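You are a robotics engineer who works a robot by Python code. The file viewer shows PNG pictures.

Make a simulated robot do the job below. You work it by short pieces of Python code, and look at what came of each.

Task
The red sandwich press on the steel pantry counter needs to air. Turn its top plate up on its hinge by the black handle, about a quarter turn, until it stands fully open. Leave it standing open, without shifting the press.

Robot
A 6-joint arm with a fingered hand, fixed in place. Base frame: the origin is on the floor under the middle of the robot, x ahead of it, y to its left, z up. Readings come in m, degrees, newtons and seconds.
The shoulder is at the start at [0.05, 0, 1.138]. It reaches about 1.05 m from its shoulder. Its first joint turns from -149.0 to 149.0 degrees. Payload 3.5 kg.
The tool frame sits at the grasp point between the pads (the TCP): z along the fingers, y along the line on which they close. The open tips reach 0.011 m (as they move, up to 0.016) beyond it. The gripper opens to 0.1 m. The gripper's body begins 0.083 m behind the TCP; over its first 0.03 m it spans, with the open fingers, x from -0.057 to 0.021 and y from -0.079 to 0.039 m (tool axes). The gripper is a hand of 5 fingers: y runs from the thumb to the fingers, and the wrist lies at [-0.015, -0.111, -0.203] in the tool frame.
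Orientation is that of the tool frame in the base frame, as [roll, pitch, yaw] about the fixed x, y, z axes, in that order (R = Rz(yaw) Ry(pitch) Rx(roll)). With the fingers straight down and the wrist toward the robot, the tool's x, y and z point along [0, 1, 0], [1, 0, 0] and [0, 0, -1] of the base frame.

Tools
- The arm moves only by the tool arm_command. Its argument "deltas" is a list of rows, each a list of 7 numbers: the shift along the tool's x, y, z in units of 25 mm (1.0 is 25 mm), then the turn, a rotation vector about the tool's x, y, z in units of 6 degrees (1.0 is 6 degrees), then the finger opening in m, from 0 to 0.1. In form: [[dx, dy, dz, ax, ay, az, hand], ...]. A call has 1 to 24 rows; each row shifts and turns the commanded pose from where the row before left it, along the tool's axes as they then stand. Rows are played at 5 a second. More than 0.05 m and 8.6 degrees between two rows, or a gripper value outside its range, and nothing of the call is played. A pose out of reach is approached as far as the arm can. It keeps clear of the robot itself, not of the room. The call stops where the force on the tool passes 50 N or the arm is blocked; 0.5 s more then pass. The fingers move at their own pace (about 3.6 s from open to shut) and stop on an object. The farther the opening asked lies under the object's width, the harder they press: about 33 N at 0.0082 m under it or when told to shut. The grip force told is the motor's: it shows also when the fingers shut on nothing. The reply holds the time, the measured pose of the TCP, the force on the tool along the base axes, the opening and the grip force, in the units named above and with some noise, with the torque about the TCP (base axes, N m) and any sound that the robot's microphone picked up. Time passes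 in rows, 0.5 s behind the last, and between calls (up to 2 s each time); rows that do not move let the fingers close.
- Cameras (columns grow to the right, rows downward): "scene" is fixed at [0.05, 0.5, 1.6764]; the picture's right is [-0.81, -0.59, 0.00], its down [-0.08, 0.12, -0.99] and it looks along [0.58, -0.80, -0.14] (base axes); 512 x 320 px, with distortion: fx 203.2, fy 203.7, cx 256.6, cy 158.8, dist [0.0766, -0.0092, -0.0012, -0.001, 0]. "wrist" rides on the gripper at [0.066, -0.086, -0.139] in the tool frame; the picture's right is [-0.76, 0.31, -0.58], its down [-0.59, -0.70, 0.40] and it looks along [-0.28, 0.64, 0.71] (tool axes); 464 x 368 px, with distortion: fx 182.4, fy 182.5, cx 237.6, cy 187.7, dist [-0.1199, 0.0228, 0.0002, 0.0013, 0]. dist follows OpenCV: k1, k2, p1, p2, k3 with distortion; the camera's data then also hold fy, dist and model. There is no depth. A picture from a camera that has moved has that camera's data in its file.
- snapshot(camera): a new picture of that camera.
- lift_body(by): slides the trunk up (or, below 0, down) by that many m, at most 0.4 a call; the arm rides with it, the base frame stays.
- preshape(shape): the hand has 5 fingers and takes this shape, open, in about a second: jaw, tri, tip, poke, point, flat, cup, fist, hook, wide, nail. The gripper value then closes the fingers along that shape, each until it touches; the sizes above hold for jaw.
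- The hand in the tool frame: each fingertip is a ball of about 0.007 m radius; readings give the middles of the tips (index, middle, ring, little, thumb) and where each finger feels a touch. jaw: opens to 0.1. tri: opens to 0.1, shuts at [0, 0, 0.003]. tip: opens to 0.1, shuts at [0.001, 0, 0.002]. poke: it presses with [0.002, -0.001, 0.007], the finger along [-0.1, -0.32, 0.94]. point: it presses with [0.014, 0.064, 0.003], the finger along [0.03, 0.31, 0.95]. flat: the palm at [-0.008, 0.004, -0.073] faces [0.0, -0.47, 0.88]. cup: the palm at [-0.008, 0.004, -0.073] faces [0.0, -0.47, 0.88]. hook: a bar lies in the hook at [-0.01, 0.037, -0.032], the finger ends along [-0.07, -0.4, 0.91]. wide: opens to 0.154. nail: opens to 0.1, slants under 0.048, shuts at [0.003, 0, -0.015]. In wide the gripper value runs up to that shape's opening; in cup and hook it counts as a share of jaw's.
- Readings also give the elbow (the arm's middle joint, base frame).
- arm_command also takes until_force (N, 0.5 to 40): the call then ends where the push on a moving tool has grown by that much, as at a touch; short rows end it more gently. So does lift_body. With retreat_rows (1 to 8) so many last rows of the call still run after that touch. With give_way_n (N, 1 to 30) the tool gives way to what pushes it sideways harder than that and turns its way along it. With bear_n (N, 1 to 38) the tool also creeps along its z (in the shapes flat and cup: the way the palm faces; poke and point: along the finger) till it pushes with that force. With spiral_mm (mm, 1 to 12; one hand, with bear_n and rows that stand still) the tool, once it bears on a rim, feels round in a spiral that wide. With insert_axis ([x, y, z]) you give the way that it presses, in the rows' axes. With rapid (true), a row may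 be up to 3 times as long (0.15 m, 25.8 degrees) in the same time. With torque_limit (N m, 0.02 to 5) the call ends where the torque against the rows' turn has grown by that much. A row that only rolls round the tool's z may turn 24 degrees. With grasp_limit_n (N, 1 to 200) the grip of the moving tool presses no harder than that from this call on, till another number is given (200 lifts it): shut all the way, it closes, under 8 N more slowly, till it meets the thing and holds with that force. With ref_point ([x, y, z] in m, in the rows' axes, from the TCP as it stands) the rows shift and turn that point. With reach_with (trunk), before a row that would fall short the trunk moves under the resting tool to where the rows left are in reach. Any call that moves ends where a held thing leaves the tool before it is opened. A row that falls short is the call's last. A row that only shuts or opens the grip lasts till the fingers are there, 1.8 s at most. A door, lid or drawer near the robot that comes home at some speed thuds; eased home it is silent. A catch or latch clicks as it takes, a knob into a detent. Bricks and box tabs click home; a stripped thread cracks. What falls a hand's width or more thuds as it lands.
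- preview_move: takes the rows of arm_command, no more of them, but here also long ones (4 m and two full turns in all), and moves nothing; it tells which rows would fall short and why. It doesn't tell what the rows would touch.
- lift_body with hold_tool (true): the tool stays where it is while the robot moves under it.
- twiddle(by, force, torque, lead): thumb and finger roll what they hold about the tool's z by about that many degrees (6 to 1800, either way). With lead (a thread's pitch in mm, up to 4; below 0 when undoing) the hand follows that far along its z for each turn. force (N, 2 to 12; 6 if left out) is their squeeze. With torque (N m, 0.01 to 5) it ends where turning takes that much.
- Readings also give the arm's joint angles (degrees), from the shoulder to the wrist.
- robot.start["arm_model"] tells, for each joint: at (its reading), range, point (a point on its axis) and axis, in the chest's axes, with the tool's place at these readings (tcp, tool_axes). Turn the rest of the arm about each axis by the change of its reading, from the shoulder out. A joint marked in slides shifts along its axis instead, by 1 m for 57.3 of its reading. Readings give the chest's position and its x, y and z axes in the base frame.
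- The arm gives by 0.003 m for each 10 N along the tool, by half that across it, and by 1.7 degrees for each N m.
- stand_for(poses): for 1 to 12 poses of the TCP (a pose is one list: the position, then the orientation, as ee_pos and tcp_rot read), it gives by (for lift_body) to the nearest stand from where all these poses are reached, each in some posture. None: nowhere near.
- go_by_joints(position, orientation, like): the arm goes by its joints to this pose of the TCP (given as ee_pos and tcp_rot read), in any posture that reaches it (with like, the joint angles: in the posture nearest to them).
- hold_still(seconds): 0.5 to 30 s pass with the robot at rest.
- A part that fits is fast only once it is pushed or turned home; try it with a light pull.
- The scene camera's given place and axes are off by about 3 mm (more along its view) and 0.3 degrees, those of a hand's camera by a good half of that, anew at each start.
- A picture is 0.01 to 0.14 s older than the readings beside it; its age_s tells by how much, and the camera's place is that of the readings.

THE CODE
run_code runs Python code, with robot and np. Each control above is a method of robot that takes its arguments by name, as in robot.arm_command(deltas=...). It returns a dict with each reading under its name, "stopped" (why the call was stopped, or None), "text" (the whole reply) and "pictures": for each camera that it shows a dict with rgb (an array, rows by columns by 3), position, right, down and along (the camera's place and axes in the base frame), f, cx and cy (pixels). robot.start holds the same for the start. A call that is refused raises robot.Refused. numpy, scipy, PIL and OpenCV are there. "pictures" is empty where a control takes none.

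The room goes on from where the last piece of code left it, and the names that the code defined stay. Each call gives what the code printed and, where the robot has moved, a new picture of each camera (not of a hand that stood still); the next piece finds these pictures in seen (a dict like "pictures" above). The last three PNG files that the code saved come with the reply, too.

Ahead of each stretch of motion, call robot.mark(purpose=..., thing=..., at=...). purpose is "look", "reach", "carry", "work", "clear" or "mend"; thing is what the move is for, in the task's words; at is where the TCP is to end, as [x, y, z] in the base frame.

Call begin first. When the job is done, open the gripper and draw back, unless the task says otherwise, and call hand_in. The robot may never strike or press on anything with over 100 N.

Request:
begin()

```text
The code runs in /workdir/runs/start0.
time: 0.0
ee_pos: [0.7299, -0.1647, 1.2396]
tcp_rot: [-180.0, 0.0, 90.1]
wrist_force: [-0.1, 0.0, 0.1]
ft_torque: [0.02, 0.0, 0.0]
finger_gap: 0.1001
gripper_force: 0.1
shape: jaw
fingertips: [[0.0067, 0.0545, -0.0007], [-0.0108, 0.057, 0.0043], [-0.0279, 0.057, 0.0005], [-0.0431, 0.0529, -0.0212], [-0.0002, -0.0576, 0.0028]]
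joint angles: [17.6, 117.0, 0.0, 11.0, 10.6, -81.4, -15.8]
elbow: [0.5343, -0.1554, 1.3982]
trunk travel left (down, up): [-0.633, 0.077]
chest position: [0.0001, -0.0006, 1.1385]
chest axes: [[1.0, 0.0, 0.0006], [0.0, 1.0, -0.0003], [-0.0006, 0.0003, 1.0]]
at 0 s; pictures: scene, wrist
```

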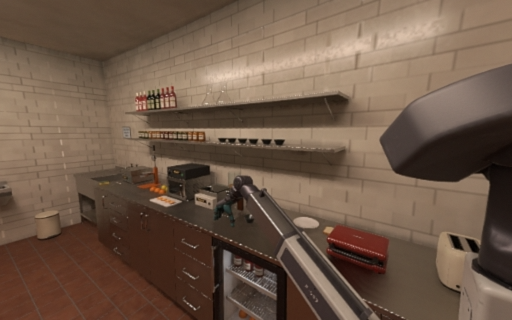

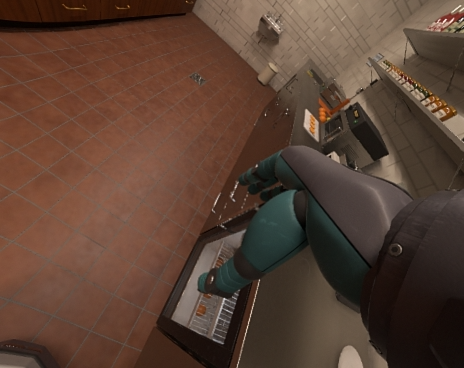

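```python
import cv2, json
from PIL import Image
st=robot.start
print({k:v for k,v in st.items() if k not in('pictures',)})
for k,p in st['pictures'].items():
    print(k,{a:b for a,b in p.items() if a!='rgb'})
im=st['pictures']['scene']['rgb']
Image.fromarray(im).resize((1536,960),Image.LANCZOS).save('s.png')
Image.fromarray(im[200:300,290:420]).resize((1300,1000),Image.BICUBIC).save('c.png')
```

```text
{'stopped': None, 'text': 'time: 0.0\nee_pos: [0.7299, -0.1647, 1.2396]\ntcp_rot: [-180.0, 0.0, 90.1]\nwrist_force: [-0.1, 0.0, 0.1]\nft_torque: [0.02, 0.0, 0.0]\nfinger_gap: 0.1001\ngripper_force: 0.1\nshape: jaw\nfingertips: [[0.0067, 0.0545, -0.0007], [-0.0108, 0.057, 0.0043], [-0.0279, 0.057, 0.0005], [-0.0431, 0.0529, -0.0212], [-0.0002, -0.0576, 0.0028]]\njoint angles: [17.6, 117.0, 0.0, 11.0, 10.6, -81.4, -15.8]\nelbow: [0.5343, -0.1554, 1.3982]\ntrunk travel left (down, up): [-0.633, 0.077]\nchest position: [0.0001, -0.0006, 1.1385]\nchest axes: [[1.0, 0.0, 0.0006], [0.0, 1.0, -0.0003], [-0.0006, 0.0003, 1.0]]', 'time': 0.0, 'ee_pos': [0.7299, -0.1647, 1.2396], 'tcp_rot': [-180.0, 0.0, 90.1], 'wrist_force': [-0.1, 0.0, 0.1], 'ft_torque': [0.02, 0.0, 0.0], 'finger_gap': 0.1001, 'gripper_force': 0.1, 'shape': 'jaw', 'fingertips': [[0.0067, 0.0545, -0.0007], [-0.0108, 0.057, 0.0043], [-0.0279, 0.057, 0.0005], [-0.0431, 0.0529, -0.0212], [-0.0002, -0.0576, 0.0028]], 'joint angles': [17.6, 117.0, 0.0, 11.0, 10.6, -81.4, -15.8], 'elbow': [0.5343, -0.1554, 1.3982], 'trunk travel left (down, up)': [-0.633, 0.077], 'chest position': [0.0001, -0.0006, 1.1385], 'chest axes': [[1.0, 0.0, 0.0006], [0.0, 1.0, -0.0003], [-0.0006, 0.0003, 1.0]], 'arm_model': {'at': [17.56, 116.97, 0.0, 10.96, 10.57, -81.42, -15.77], 'range': [[-147.0, 147.0], [38.0, 138.0], [0.0, 0.0], [0.0, 19.0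], [-164.0, 164.0], [-115.0, 115.0], [-172.0, 172.0]], 'point': [[0.0506, -0.0003, -0.1297], [0.0506, -0.0003, 0.0003], [0.3567, -0.0971, 0.1633], [0.5362, -0.1539, 0.259], [0.5362, -0.1539, 0.259], [0.6212, -0.1808, 0.3043], [0.6603, -0.1808, 0.2523]], 'axis': [[-0.0006, 0.0003, -1.0], [-0.3016, -0.9534, -0.0001], [0.0, 0.0, 0.0], [0.85, -0.2689, 0.4529], [0.85, -0.2689, 0.4529], [-0.2173, -0.9623, -0.1637], [0.6013, 0.0001, -0.799]], 'slides': [False, False, False, True, False, False, False], 'tcp': [0.7323, -0.1658, 0.1013], 'tool_axes': [[0.0001, 1.0, 0.0002], [1.0, -0.0001, -0.0006], [-0.0006, 0.0002, -1.0]]}}
scene {'position': array([0.05  , 0.5   , 1.6764]), 'right': array([-0.8108, -0.5854,  0.    ]), 'down': array([-0.0836,  0.1159, -0.9897]), 'along': array([ 0.5794, -0.8024, -0.1429]), 'f': 203.2, 'cx': 256.6, 'cy': 158.8, 'fy': 203.7, 'dist': array([ 0.0766, -0.0092, -0.0012, -0.001 ,  0.    ]), 'model': 'radial', 'age_s': 0.02}
wrist {'position': array([ 0.6441, -0.1001,  1.3794]), 'right': array([ 0.3054, -0.7569,  0.5777]), 'down': array([-0.703 , -0.5885, -0.3993]), 'along': array([ 0.6421, -0.2842, -0.712 ]), 'f': 182.4, 'cx': 237.6, 'cy': 187.7, 'fy': 182.5, 'dist': array([-0.1199,  0.0228,  0.0002,  0.0013,  0.    ]), 'model': 'radial', 'age_s': 0.046}
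at 0 s; pictures: s.png, c.png
```

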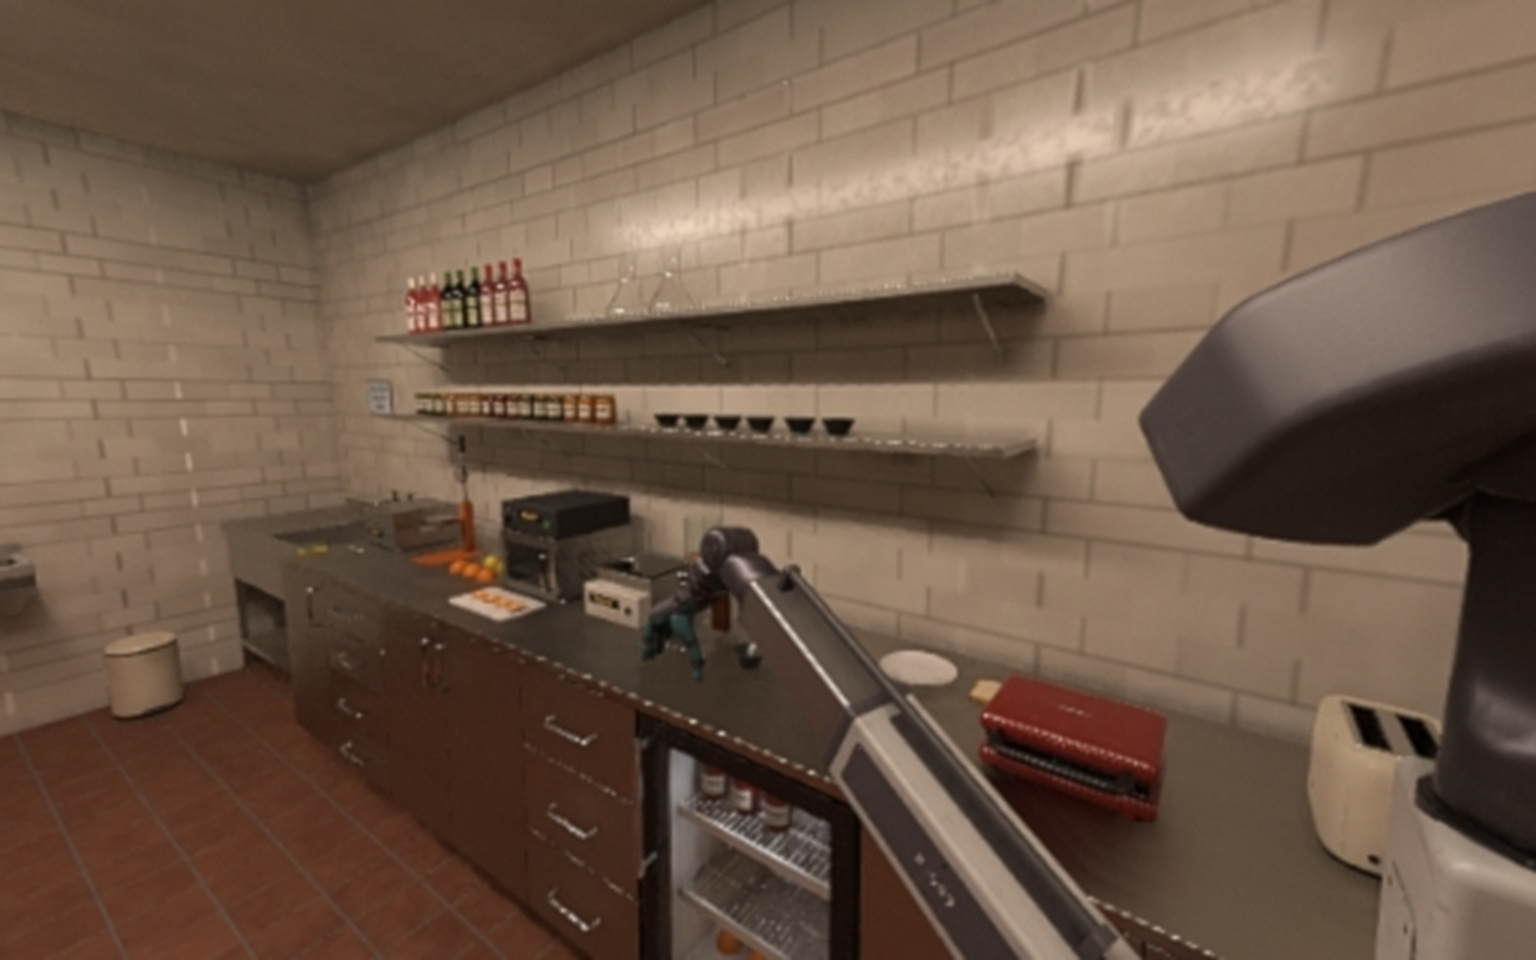

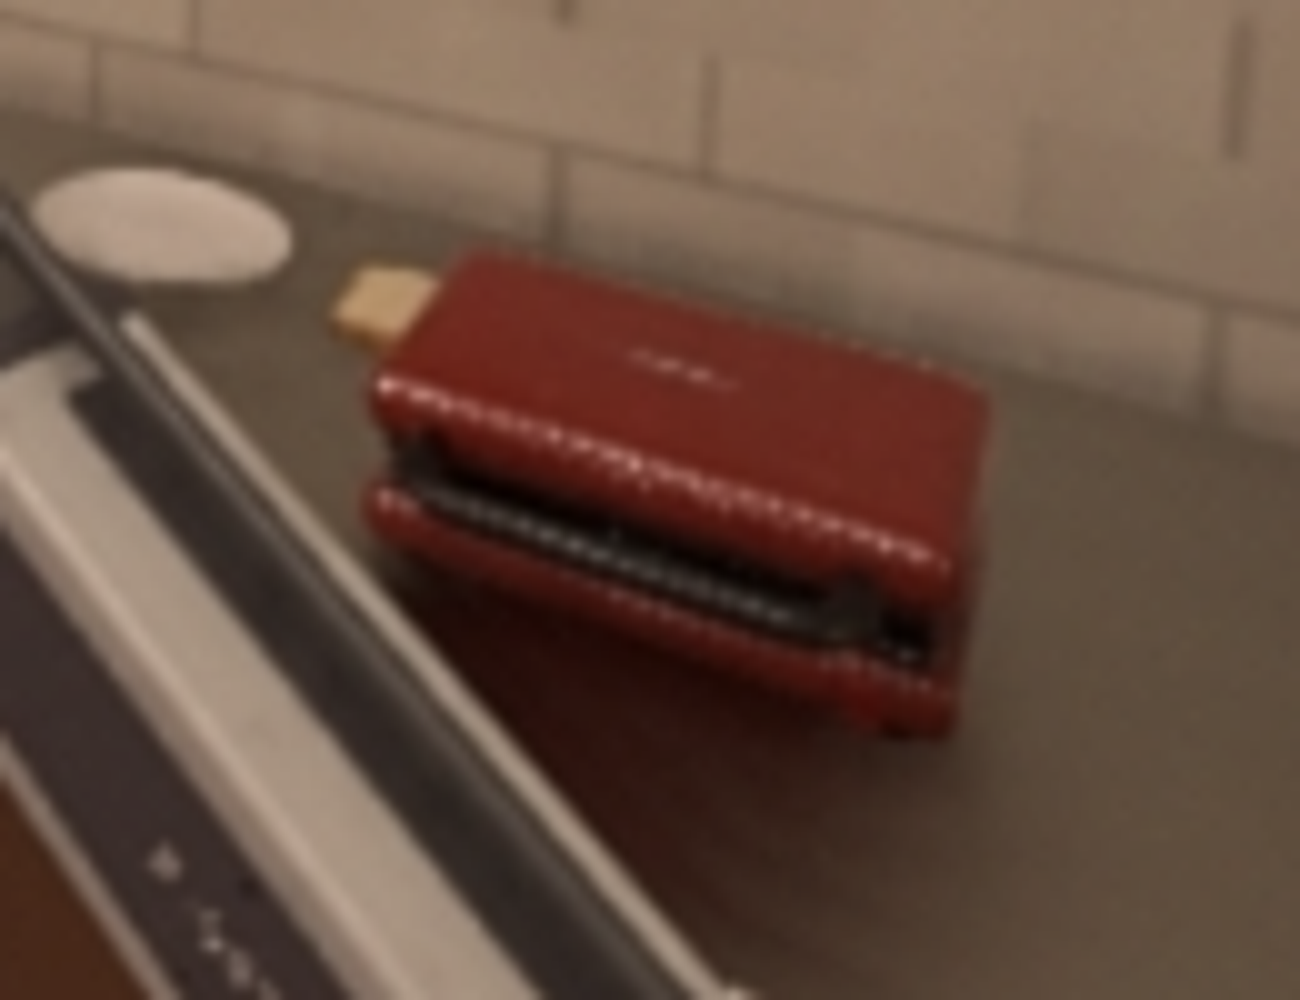

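```python
from scipy.spatial.transform import Rotation as Rot
def K(p): return np.array([[p['f'],0,p['cx']],[0,p['fy'],p['cy']],[0,0,1.]])
def Rc(p): return np.array([p['right'],p['down'],p['along']]).T
def ray(p,uv):
    n=cv2.undistortPointsIter(np.array([[uv]],float),K(p),np.array(p['dist']),None,None,(cv2.TERM_CRITERIA_COUNT|cv2.TERM_CRITERIA_EPS,100,1e-9))[0,0]
    d=Rc(p)@np.array([n[0],n[1],1]); return d/np.linalg.norm(d)
def proj(p,X):
    X=np.atleast_2d(X).astype(float); Y=(X-p['position'])@Rc(p)
    return cv2.projectPoints(Y,np.zeros(3),np.zeros(3),K(p),np.array(p['dist']))[0][:,0]
def onz(p,uv,z):
    d=ray(p,uv); return p['position']+d*(z-p['position'][2])/d[2]
def tri(obs):
    A=np.zeros((3,3));b=np.zeros(3)
    for p,uv in obs:
        d=ray(p,uv);M=np.eye(3)-np.outer(d,d);A+=M;b+=M@p['position']
    X=np.linalg.solve(A,b); return X,[np.round(proj(p,X)[0]-uv,1) for p,uv in obs]
def avg(cam,n=6):
    ps=[robot.snapshot(camera=cam)['pictures'][cam] for i in range(n)]
    p=dict(ps[-1]); p['rgb']=np.mean([q['rgb'].astype(float) for q in ps],0); return p
def crop(p,box,name,s=8,gam=0.7,step=10,pts=None):
    x0,y0,x1,y1=box
    im=(np.clip(p['rgb'][y0:y1,x0:x1]/255.,0,1)**gam*255).astype(np.uint8)
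    im=cv2.resize(im,None,fx=s,fy=s,interpolation=cv2.INTER_CUBIC)
    for x in range(-(-x0//step)*step,x1,step):
        X=int((x-x0+.5)*s);cv2.line(im,(X,0),(X,8),(0,255,255),1);cv2.putText(im,str(x),(X-14,22),0,0.42,(0,255,255),1)
    for y in range(-(-y0//step)*step,y1,step):
        Y=int((y-y0+.5)*s);cv2.line(im,(0,Y),(8,Y),(0,255,255),1);cv2.putText(im,str(y),(10,Y+4),0,0.42,(0,255,255),1)
    if pts is not None:
        for u,v in pts:
            if abs(u)<2000 and abs(v)<2000: cv2.circle(im,(int((u-x0+.5)*s),int((v-y0+.5)*s)),2,(0,255,0),-1)
    Image.fromarray(im).save(name)
S0=avg('scene',8);W0=avg('wrist',4)
crop(S0,(310,215,400,285),'a.png',14,0.6)
crop(W0,(140,40,464,368),'b.png',4,0.7,20)
crop(S0,(130,150,330,320),'c.png',6,0.7,10)
```

```text
at 0 s; pictures: a.png, b.png, c.png
```

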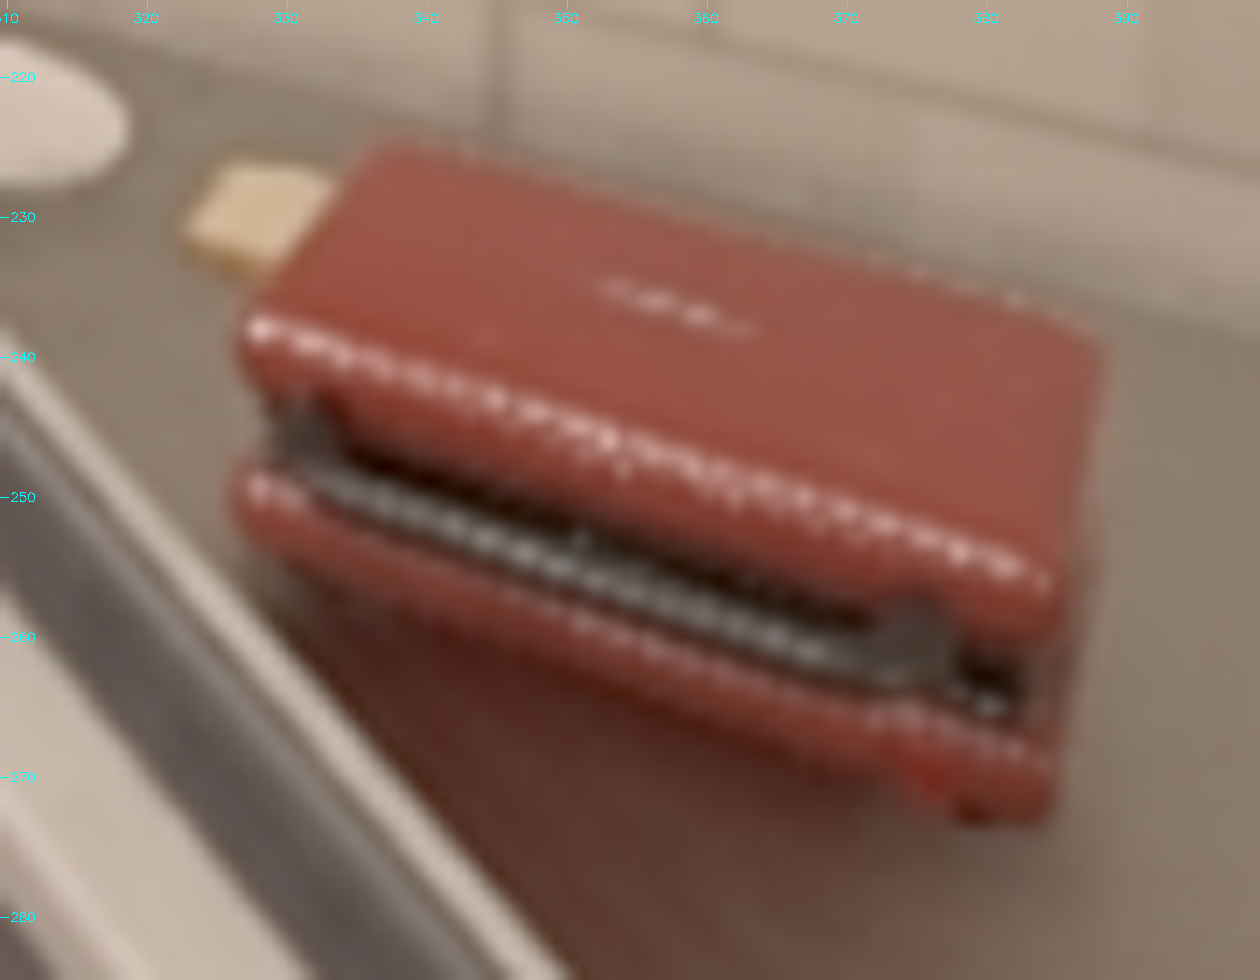

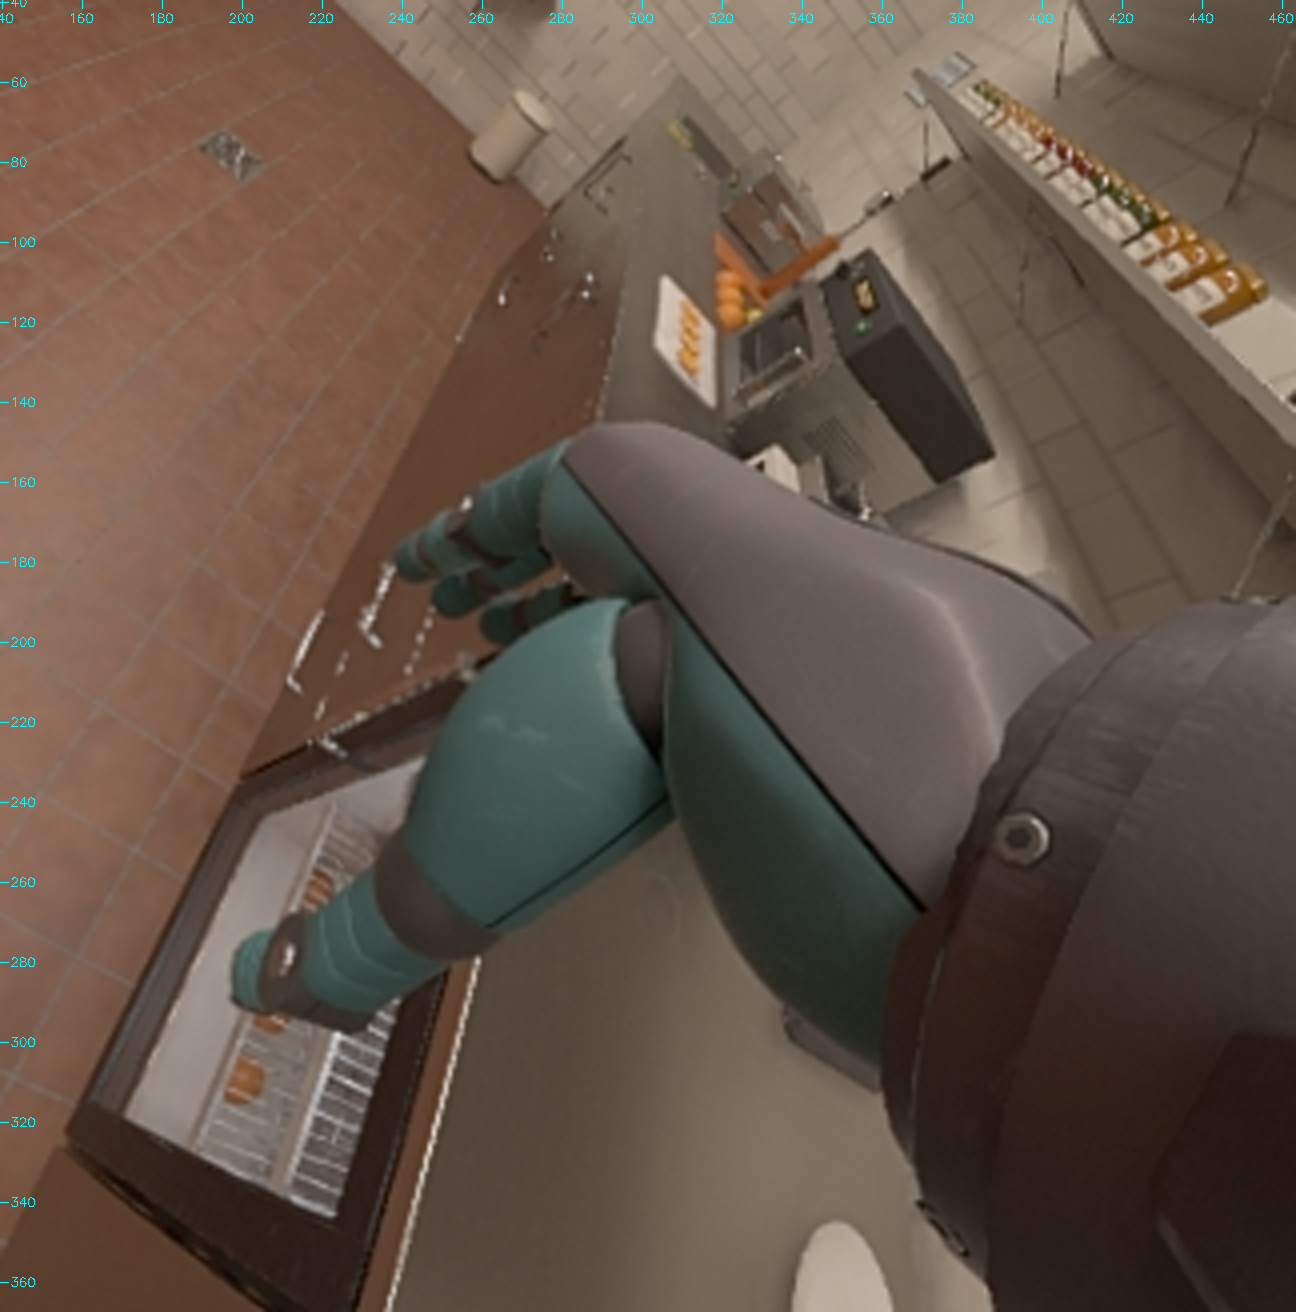

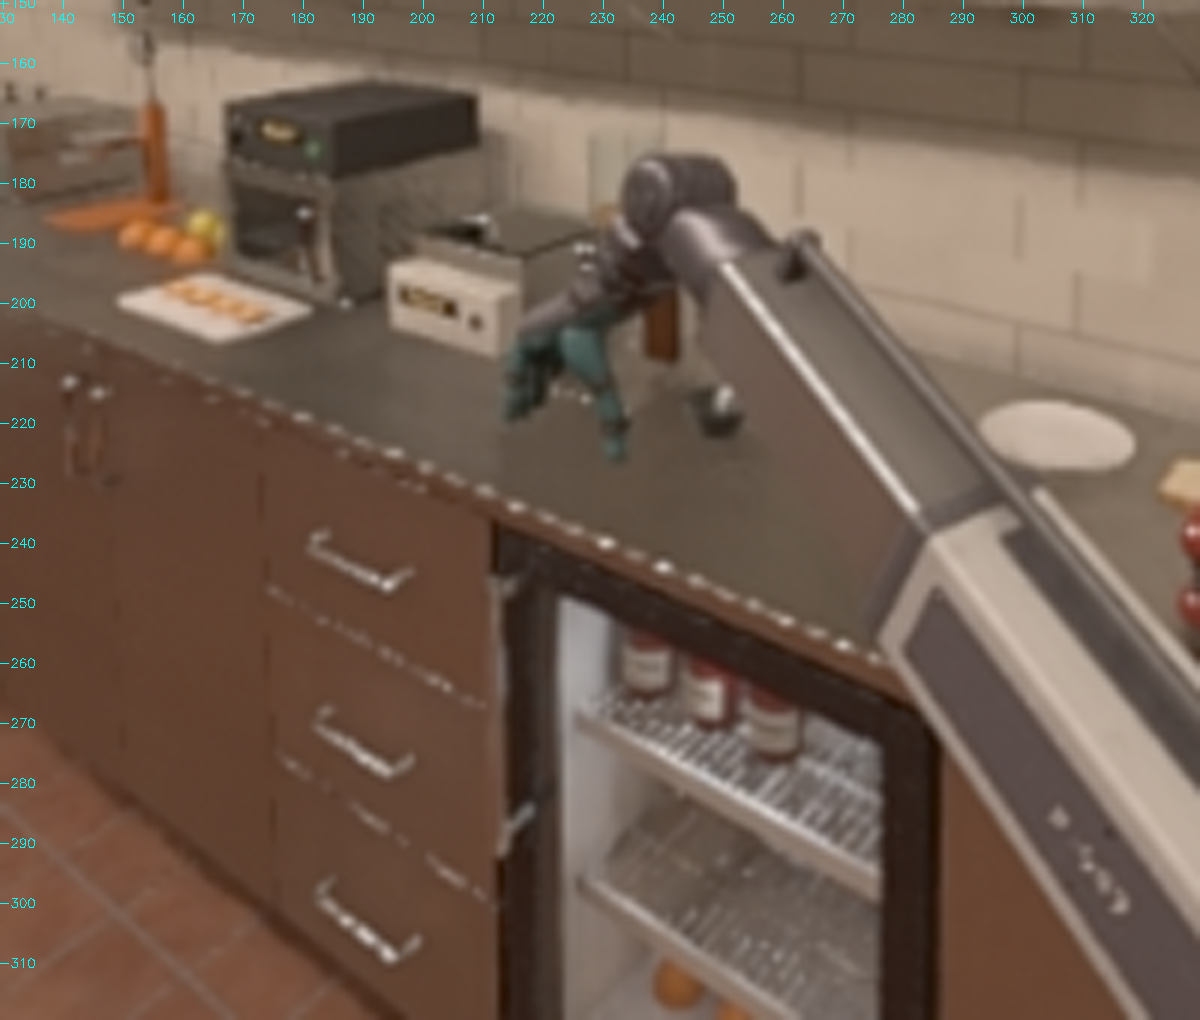

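```python
for a,b in [((149,199.7),(305.5,108.5)),((165.5,206.3),(303.3,125.5)),((181.7,201),(318.3,141.3)),((222.7,248.8),(260,215)),((276,273),(223.5,343.3))]:
    print(tri([(S0,a),(W0,b)]))
for z in (0.85,0.9,0.95):
    print(z,[np.round(onz(S0,u,z),3) for u in [(180,219),(230.5,240),(270,257),(375,305)]],[np.round(onz(W0,u,z),3) for u in [(258,281),(238,364),(291,138)]])
z=0.9
print('wall',[np.round(onz(S0,u,z),3) for u in [(315,217.5),(395,237.5)]])
print('plate',onz(S0,(306,222),z), onz(W0,(349,345),z),onz(S0,(293,220),z))
for zz in (0.9,0.98,1.0,1.02):
  print(zz,[np.round(onz(S0,u,zz),3) for u in [(328,238),(384,255.5),(388,239.5),(337,224.5),(384,273),(331,248),(375,263)]])
```

```text
(array([ 2.23154428, -0.55874329,  0.92611746]), [array([-0. ,  0.1]), array([ 0.1, -0. ])])
(array([ 1.9145481 , -0.55406407,  0.9251444 ]), [array([-0. , -0.1]), array([-0.1,  0.1])])
(array([ 1.87850307, -0.70715505,  0.93962081]), [array([-0., -0.]), array([-0.,  0.])])
(array([ 1.09515799, -0.48889518,  0.80639302]), [array([-2.5, -0.6]), array([0.3, 4.3])])
(array([ 0.62149814, -0.48423595,  0.81981428]), [array([-0.6,  0.5]), array([1. , 1.3])])
0.85 [array([ 1.691, -0.558,  0.85 ]), array([ 1.057, -0.558,  0.85 ]), array([ 0.707, -0.559,  0.85 ]), array([ 0.123, -0.557,  0.85 ])] [array([ 0.833, -0.522,  0.85 ]), array([ 0.589, -0.527,  0.85 ]), array([ 1.79 , -0.528,  0.85 ])]
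0.9 [array([ 1.592, -0.494,  0.9  ]), array([ 0.996, -0.494,  0.9  ]), array([ 0.667, -0.495,  0.9  ]), array([ 0.118, -0.493,  0.9  ])] [array([ 0.815, -0.482,  0.9  ]), array([ 0.594, -0.487,  0.9  ]), array([ 1.681, -0.487,  0.9  ])]
0.95 [array([ 1.492, -0.43 ,  0.95 ]), array([ 0.935, -0.43 ,  0.95 ]), array([ 0.627, -0.431,  0.95 ]), array([ 0.114, -0.429,  0.95 ])] [array([ 0.797, -0.442,  0.95 ]), array([ 0.599, -0.446,  0.95 ]), array([ 1.573, -0.447,  0.95 ])]
wall [array([ 0.643, -1.209,  0.9  ]), array([ 0.074, -1.235,  0.9  ])]
plate [ 0.67259259 -1.0765688   0.9       ] [ 0.75526712 -1.04682826  0.9       ] [ 0.77724478 -1.04552758  0.9       ]
0.9 [array([ 0.448, -0.931,  0.9  ]), array([ 0.117, -0.937,  0.9  ]), array([ 0.111, -1.172,  0.9  ]), array([ 0.453, -1.188,  0.9  ]), array([ 0.104, -0.756,  0.9  ]), array([ 0.396, -0.817,  0.9  ]), array([ 0.151, -0.821,  0.9  ])]
0.98 [array([ 0.407, -0.783,  0.98 ]), array([ 0.11 , -0.789,  0.98 ]), array([ 0.105, -0.999,  0.98 ]), array([ 0.412, -1.014,  0.98 ]), array([ 0.098, -0.626,  0.98 ]), array([ 0.36 , -0.681,  0.98 ]), array([ 0.141, -0.685,  0.98 ])]
1.0 [array([ 0.397, -0.746,  1.   ]), array([ 0.108, -0.752,  1.   ]), array([ 0.103, -0.956,  1.   ]), array([ 0.401, -0.97 ,  1.   ]), array([ 0.097, -0.594,  1.   ]), array([ 0.351, -0.647,  1.   ]), array([ 0.138, -0.651,  1.   ])]
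1.02 [array([ 0.387, -0.709,  1.02 ]), array([ 0.106, -0.715,  1.02 ]), array([ 0.102, -0.913,  1.02 ]), array([ 0.391, -0.927,  1.02 ]), array([ 0.095, -0.561,  1.02 ]), array([ 0.342, -0.613,  1.02 ]), array([ 0.136, -0.617,  1.02 ])]
at 0 s; pictures: none, as the robot has not moved
```

```python
def Rt(a,yaw=0):
    a=np.radians(a)
    R=np.array([[1,0,0],[0,-np.sin(a),np.cos(a)],[0,-np.cos(a),-np.sin(a)]]).T
    return Rot.from_euler('z',yaw,degrees=True).as_matrix()@R
def pose(r): return np.array(r['ee_pos']),Rot.from_euler('xyz',r['tcp_rot'],degrees=True).as_matrix()
def eul(R): return Rot.from_matrix(R).as_euler('xyz',degrees=True)
P0,R0=pose(st)
wp=st['pictures']['wrist']
camT=R0.T@(wp['position']-P0); camR=R0.T@Rc(wp)
def fakecam(P,R):
    p=dict(W0); p['position']=P+R@camT; M=R@camR; p['right'],p['down'],p['along']=M.T; return p
WR=np.array([-0.015,-0.111,-0.203])
def wd(P,R,zs=1.138): return np.linalg.norm(np.array(P)+R@WR-[0.05,0,zs])
def ony(p,uv,y):
    d=ray(p,uv); return p['position']+d*(y-p['position'][1])/d[1]
print('wall',[np.round(onz(S0,u,0.917),3) for u in [(315,217.5),(395,237.5)]])
e=ony(S0,(345,147.5),-1.19);print('shelf',e,onz(S0,(334.5,150),e[2]))
print('toaster',onz(S0,(458,290),0.92),onz(S0,(441,283),0.92))
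def seg(a,b,n=20): return np.linspace(a,b,n)
def boxpts(x0,x1,y0,y1,z0,z1):
    L=[]
    for z in(z0,z1):
        c=[(x0,y0,z),(x1,y0,z),(x1,y1,z),(x0,y1,z)]
        for i in range(4):L.append(seg(c[i],c[(i+1)%4]))
    return np.vstack(L)
B=boxpts(.1,.39,-.71,-.92,.93,1.02);Hb=seg((.14,-.665,.99),(.355,-.665,.99),40)
ims=[]
for P,a,yaw in [((.58,-.45,1.2),80,45),((.5,-.53,1.18),75,30),((.42,-.58,1.15),70,15),((.33,-.61,1.12),65,5),((.26,-.63,1.1),65,0),((.26,-.64,1.05),60,0)]:
    R=Rt(a,yaw);c=fakecam(np.array(P),R);im=W0['rgb'].astype(np.uint8).copy()
    for X,col in((B,(255,255,0)),(Hb,(0,255,0))):
        for u,v in proj(c,X): cv2.circle(im,(int(np.clip(u,-9,999)),int(np.clip(v,-9,999))),1,col,-1)
    ims.append(im);print(P,a,wd(P,R),wd(P,R,1.215))
Image.fromarray(np.vstack([np.hstack(ims[:3]),np.hstack(ims[3:])])).save('a.png')
for a in(40,45,50,55,60):
    print(a,[round(wd(P,Rt(a),zs),3) for zs in(1.138,1.215) for P in[(.25,-.665,.99),(.25,-.93,1.23),(.25,-.98,1.23)]])
```

```text
wall [array([ 0.63 , -1.171,  0.917]), array([ 0.074, -1.197,  0.917])]
shelf [ 0.42574765 -1.19        1.53462279] [ 0.4372367  -0.94876381  1.53462279]
toaster [-0.17440084 -0.8068403   0.92      ] [-0.11911832 -0.81606136  0.92      ]
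(0.58, -0.45, 1.2) 80 0.6011203002722249 0.5743760940130956
(0.5, -0.53, 1.18) 75 0.5750552102589196 0.5517037016564814
(0.42, -0.58, 1.15) 70 0.5447073653299129 0.5265519304528805
(0.33, -0.61, 1.12) 65 0.5071899245283624 0.4948068937180864
(0.26, -0.63, 1.1) 65 0.49459901438909193 0.4850777541410417
(0.26, -0.64, 1.05) 60 0.4845211605326402 0.4855049627251892
40 [np.float64(0.487), np.float64(0.74), np.float64(0.788), np.float64(0.508), np.float64(0.73), np.float64(0.778)]
45 [np.float64(0.487), np.float64(0.748), np.float64(0.796), np.float64(0.506), np.float64(0.736), np.float64(0.784)]
50 [np.float64(0.49), np.float64(0.759), np.float64(0.806), np.float64(0.506), np.float64(0.745), np.float64(0.793)]
55 [np.float64(0.496), np.float64(0.771), np.float64(0.818), np.float64(0.509), np.float64(0.755), np.float64(0.803)]
60 [np.float64(0.503), np.float64(0.785), np.float64(0.832), np.float64(0.513), np.float64(0.767), np.float64(0.815)]
at 0 s; pictures: a.png
```

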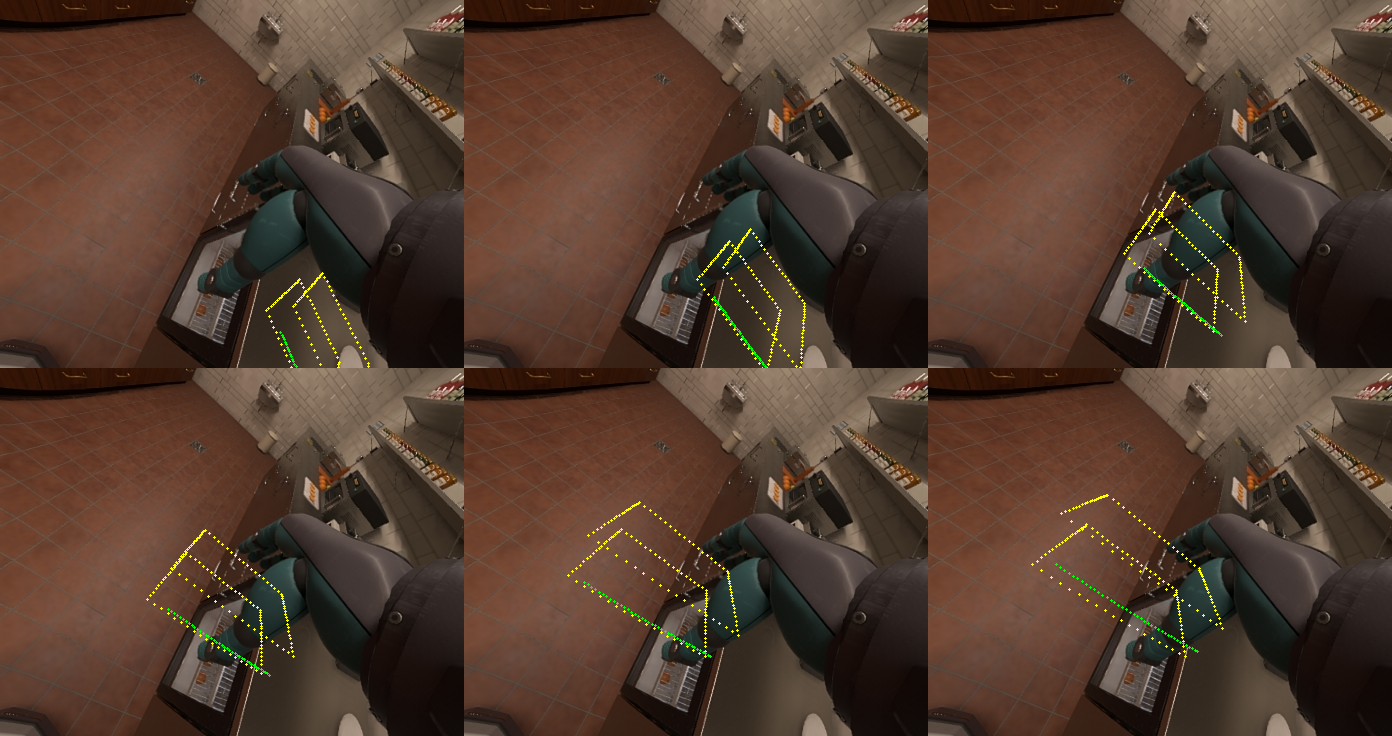

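```python
def rows_from(P,R,poses):
    rows=[]
    for Pn,Rn,g in poses:
        d=R.T@(np.array(Pn)-P)/0.025; w=np.degrees(Rot.from_matrix(R.T@Rn).as_rotvec())/6
        rows.append([*map(float,d),*map(float,w),float(g)]);P,R=np.array(Pn),Rn
    return rows
def lin(P,R,Pn,Rn,g0,g1,n):
    w=Rot.from_matrix(R.T@Rn).as_rotvec()
    return [(P+(np.array(Pn)-P)*t,R@Rot.from_rotvec(w*t).as_matrix(),g0+(g1-g0)*t) for t in np.arange(1,n+1)/n]
P1=np.array([.52,-.53,1.17]);R1=Rt(75,30)
rows=rows_from(P0,R0,lin(P0,R0,P1,R1,.1,.1,12))
pv=robot.preview_move(deltas=rows);print(pv['text'])
```

```text
every row is in reach
fingertips at the last pose, as now bent (base frame): [[0.553, -0.574, 1.185], [0.539, -0.585, 1.181], [0.524, -0.592, 1.185], [0.506, -0.592, 1.205], [0.493, -0.483, 1.153]]
at 0 s; pictures: scene, wrist
```

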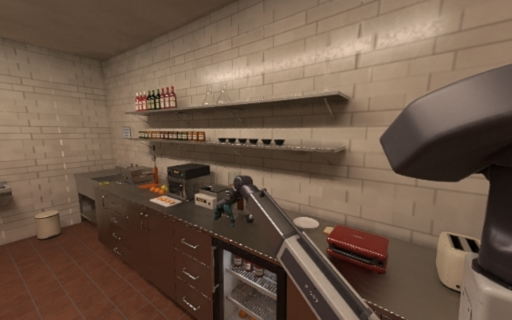

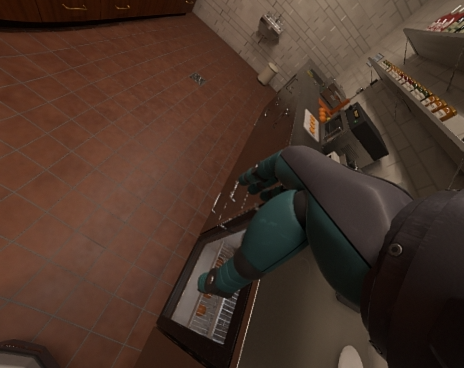

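```python
robot.mark(purpose="reach",thing="black handle of the sandwich press",at=P1.tolist())
r=robot.arm_command(deltas=rows);print(r['text'])
W1=avg('wrist',6);S1=avg('scene',4)
crop(W1,(200,210,370,368),'a.png',7,0.6)
```

```text
time: 3.5
ee_pos: [0.5225, -0.5318, 1.1725]
tcp_rot: [164.9, 0.2, 29.9]
wrist_force: [0.6, 0.5, -1.2]
ft_torque: [0.01, -0.03, 0.01]
finger_gap: 0.1001
gripper_force: 0.1
shape: jaw
fingertips: [[0.0067, 0.0545, -0.0007], [-0.0108, 0.057, 0.0043], [-0.0279, 0.057, 0.0005], [-0.0431, 0.0529, -0.0212], [-0.0002, -0.0576, 0.0028]]
joint angles: [46.4, 109.9, 0.0, 6.2, -12.8, -59.4, 14.9]
elbow: [0.3667, -0.3296, 1.306]
joints allow a turn about the tool's z of: [100.0, -80.0]
trunk travel left (down, up): [-0.633, 0.077]
chest position: [-0.0011, -0.0007, 1.1386]
chest axes: [[1.0, 0.0, 0.001], [0.0, 1.0, 0.0003], [-0.001, -0.0003, 1.0]]
at 4 s; pictures: scene, wrist, a.png
```

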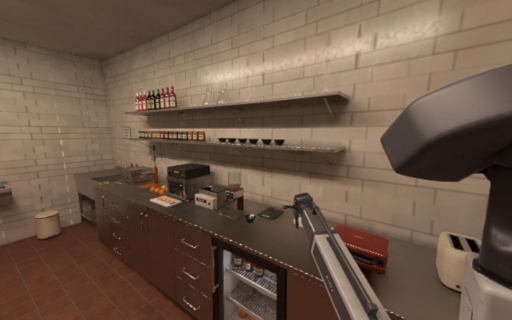

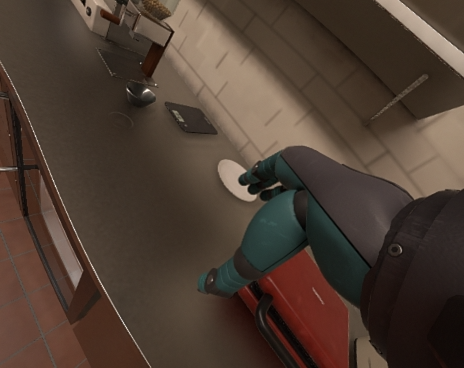

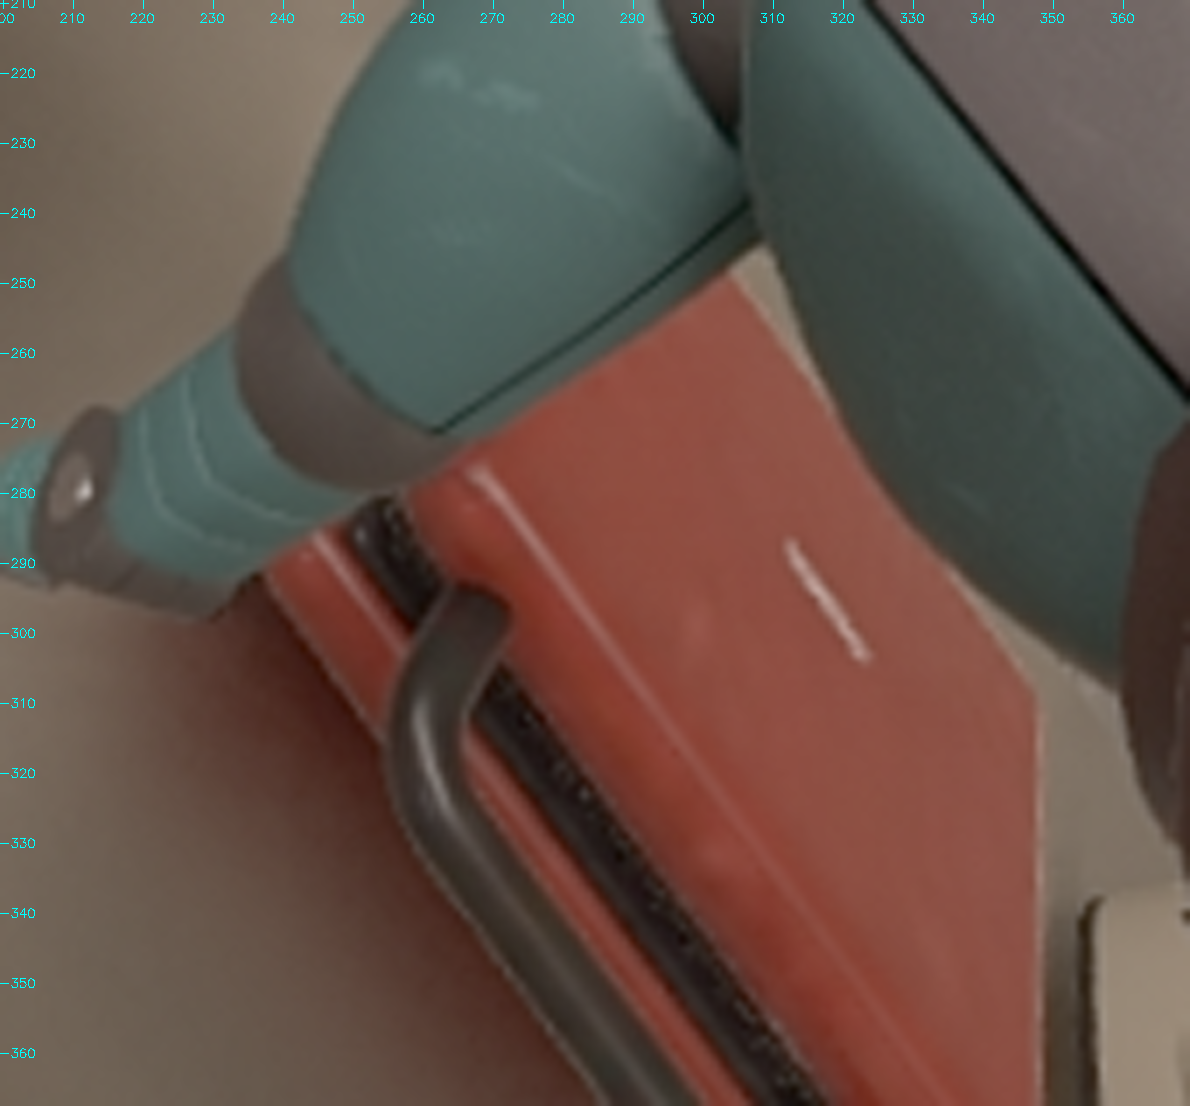

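```python
print('logo',tri([(S0,(357.7,236.6)),(W1,(317.6,295.4))]))
print('mount',tri([(S0,(331.8,244.5)),(W1,(267.5,297))]))
print('backright',tri([(S0,(388,239)),(W1,(347.5,309))]))
def plane(p,a,b):
    n=np.cross(ray(p,a),ray(p,b));n/=np.linalg.norm(n);return n,n@p['position']
def line(pl,xs=(.15,.25,.35)):
    out=[]
    for x in xs:
        A=np.array([n[1:] for n,d in pl]);b=np.array([d-n[0]*x for n,d in pl])
        out.append(np.r_[x,np.linalg.lstsq(A,b,rcond=None)[0]])
    return np.round(out,4)
print('bar',line([plane(S0,(336,250.3),(368,260.8)),plane(W1,(265.5,329),(292.5,367))]))
print(W1['position'])
```

```text
logo (array([ 0.24479865, -0.8133236 ,  1.03075364]), [array([-0.1,  0.2]), array([ 0.4, -0.2])])
mount (array([ 0.35630921, -0.68610855,  1.00268946]), [array([ 0.2, -0.3]), array([-1. ,  0.3])])
backright (array([ 0.10184071, -0.91739281,  1.02264086]), [array([ 0. , -0.2]), array([-0.4,  0.2])])
bar [[ 0.15   -0.6147  1.0202]
 [ 0.25   -0.6241  1.0121]
 [ 0.35   -0.6335  1.004 ]]
[ 0.5195 -0.3961  1.2843]
at 4 s; pictures: none, as the robot has not moved
```

```python
P2=np.array([.31,-.615,1.10]);R2=Rt(70,5)
print(wd(P2,R2))
rows=rows_from(P1,R1,lin(P1,R1,P2,R2,.1,.055,9))
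pv=robot.preview_move(deltas=rows);print(pv['text'])
if 'every row' in pv['text']:
    robot.mark(purpose="reach",thing="black handle of the sandwich press",at=P2.tolist())
    r=robot.arm_command(deltas=rows);print(r['text'])
    W2=avg('wrist',6);S2=avg('scene',4)
    crop(W2,(90,120,330,340),'a.png',6,0.6)
    crop(S2,(310,195,410,285),'b.png',10,0.6)
```

```text
0.5123411512788589
every row is in reach
fingertips at the last pose, as now bent (base frame): [[0.321, -0.666, 1.12], [0.304, -0.671, 1.117], [0.287, -0.671, 1.12], [0.272, -0.661, 1.139], [0.306, -0.562, 1.078]]
time: 5.8
ee_pos: [0.3097, -0.6153, 1.0987]
tcp_rot: [159.7, 0.0, 5.2]
wrist_force: [0.0, 0.6, 0.4]
ft_torque: [0.0, -0.03, 0.02]
finger_gap: 0.0566
gripper_force: 0.1
shape: jaw
fingertips: [[0.0057, 0.0339, 0.0037], [-0.0119, 0.0343, 0.0043], [-0.0269, 0.0338, 0.0009], [-0.0438, 0.0367, -0.0131], [0.0001, -0.0361, 0.0022]]
joint angles: [62.4, 102.8, 0.0, 1.8, -24.8, -50.4, 29.0]
elbow: [0.2353, -0.3547, 1.2278]
joints allow a turn about the tool's z of: [110.0, -150.0]
trunk travel left (down, up): [-0.633, 0.077]
chest position: [-0.0016, -0.0009, 1.1386]
chest axes: [[1.0, 0.0001, 0.0014], [-0.0001, 1.0, 0.0005], [-0.0014, -0.0005, 1.0]]
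at 6 s; pictures: scene, wrist, a.png, b.png
```

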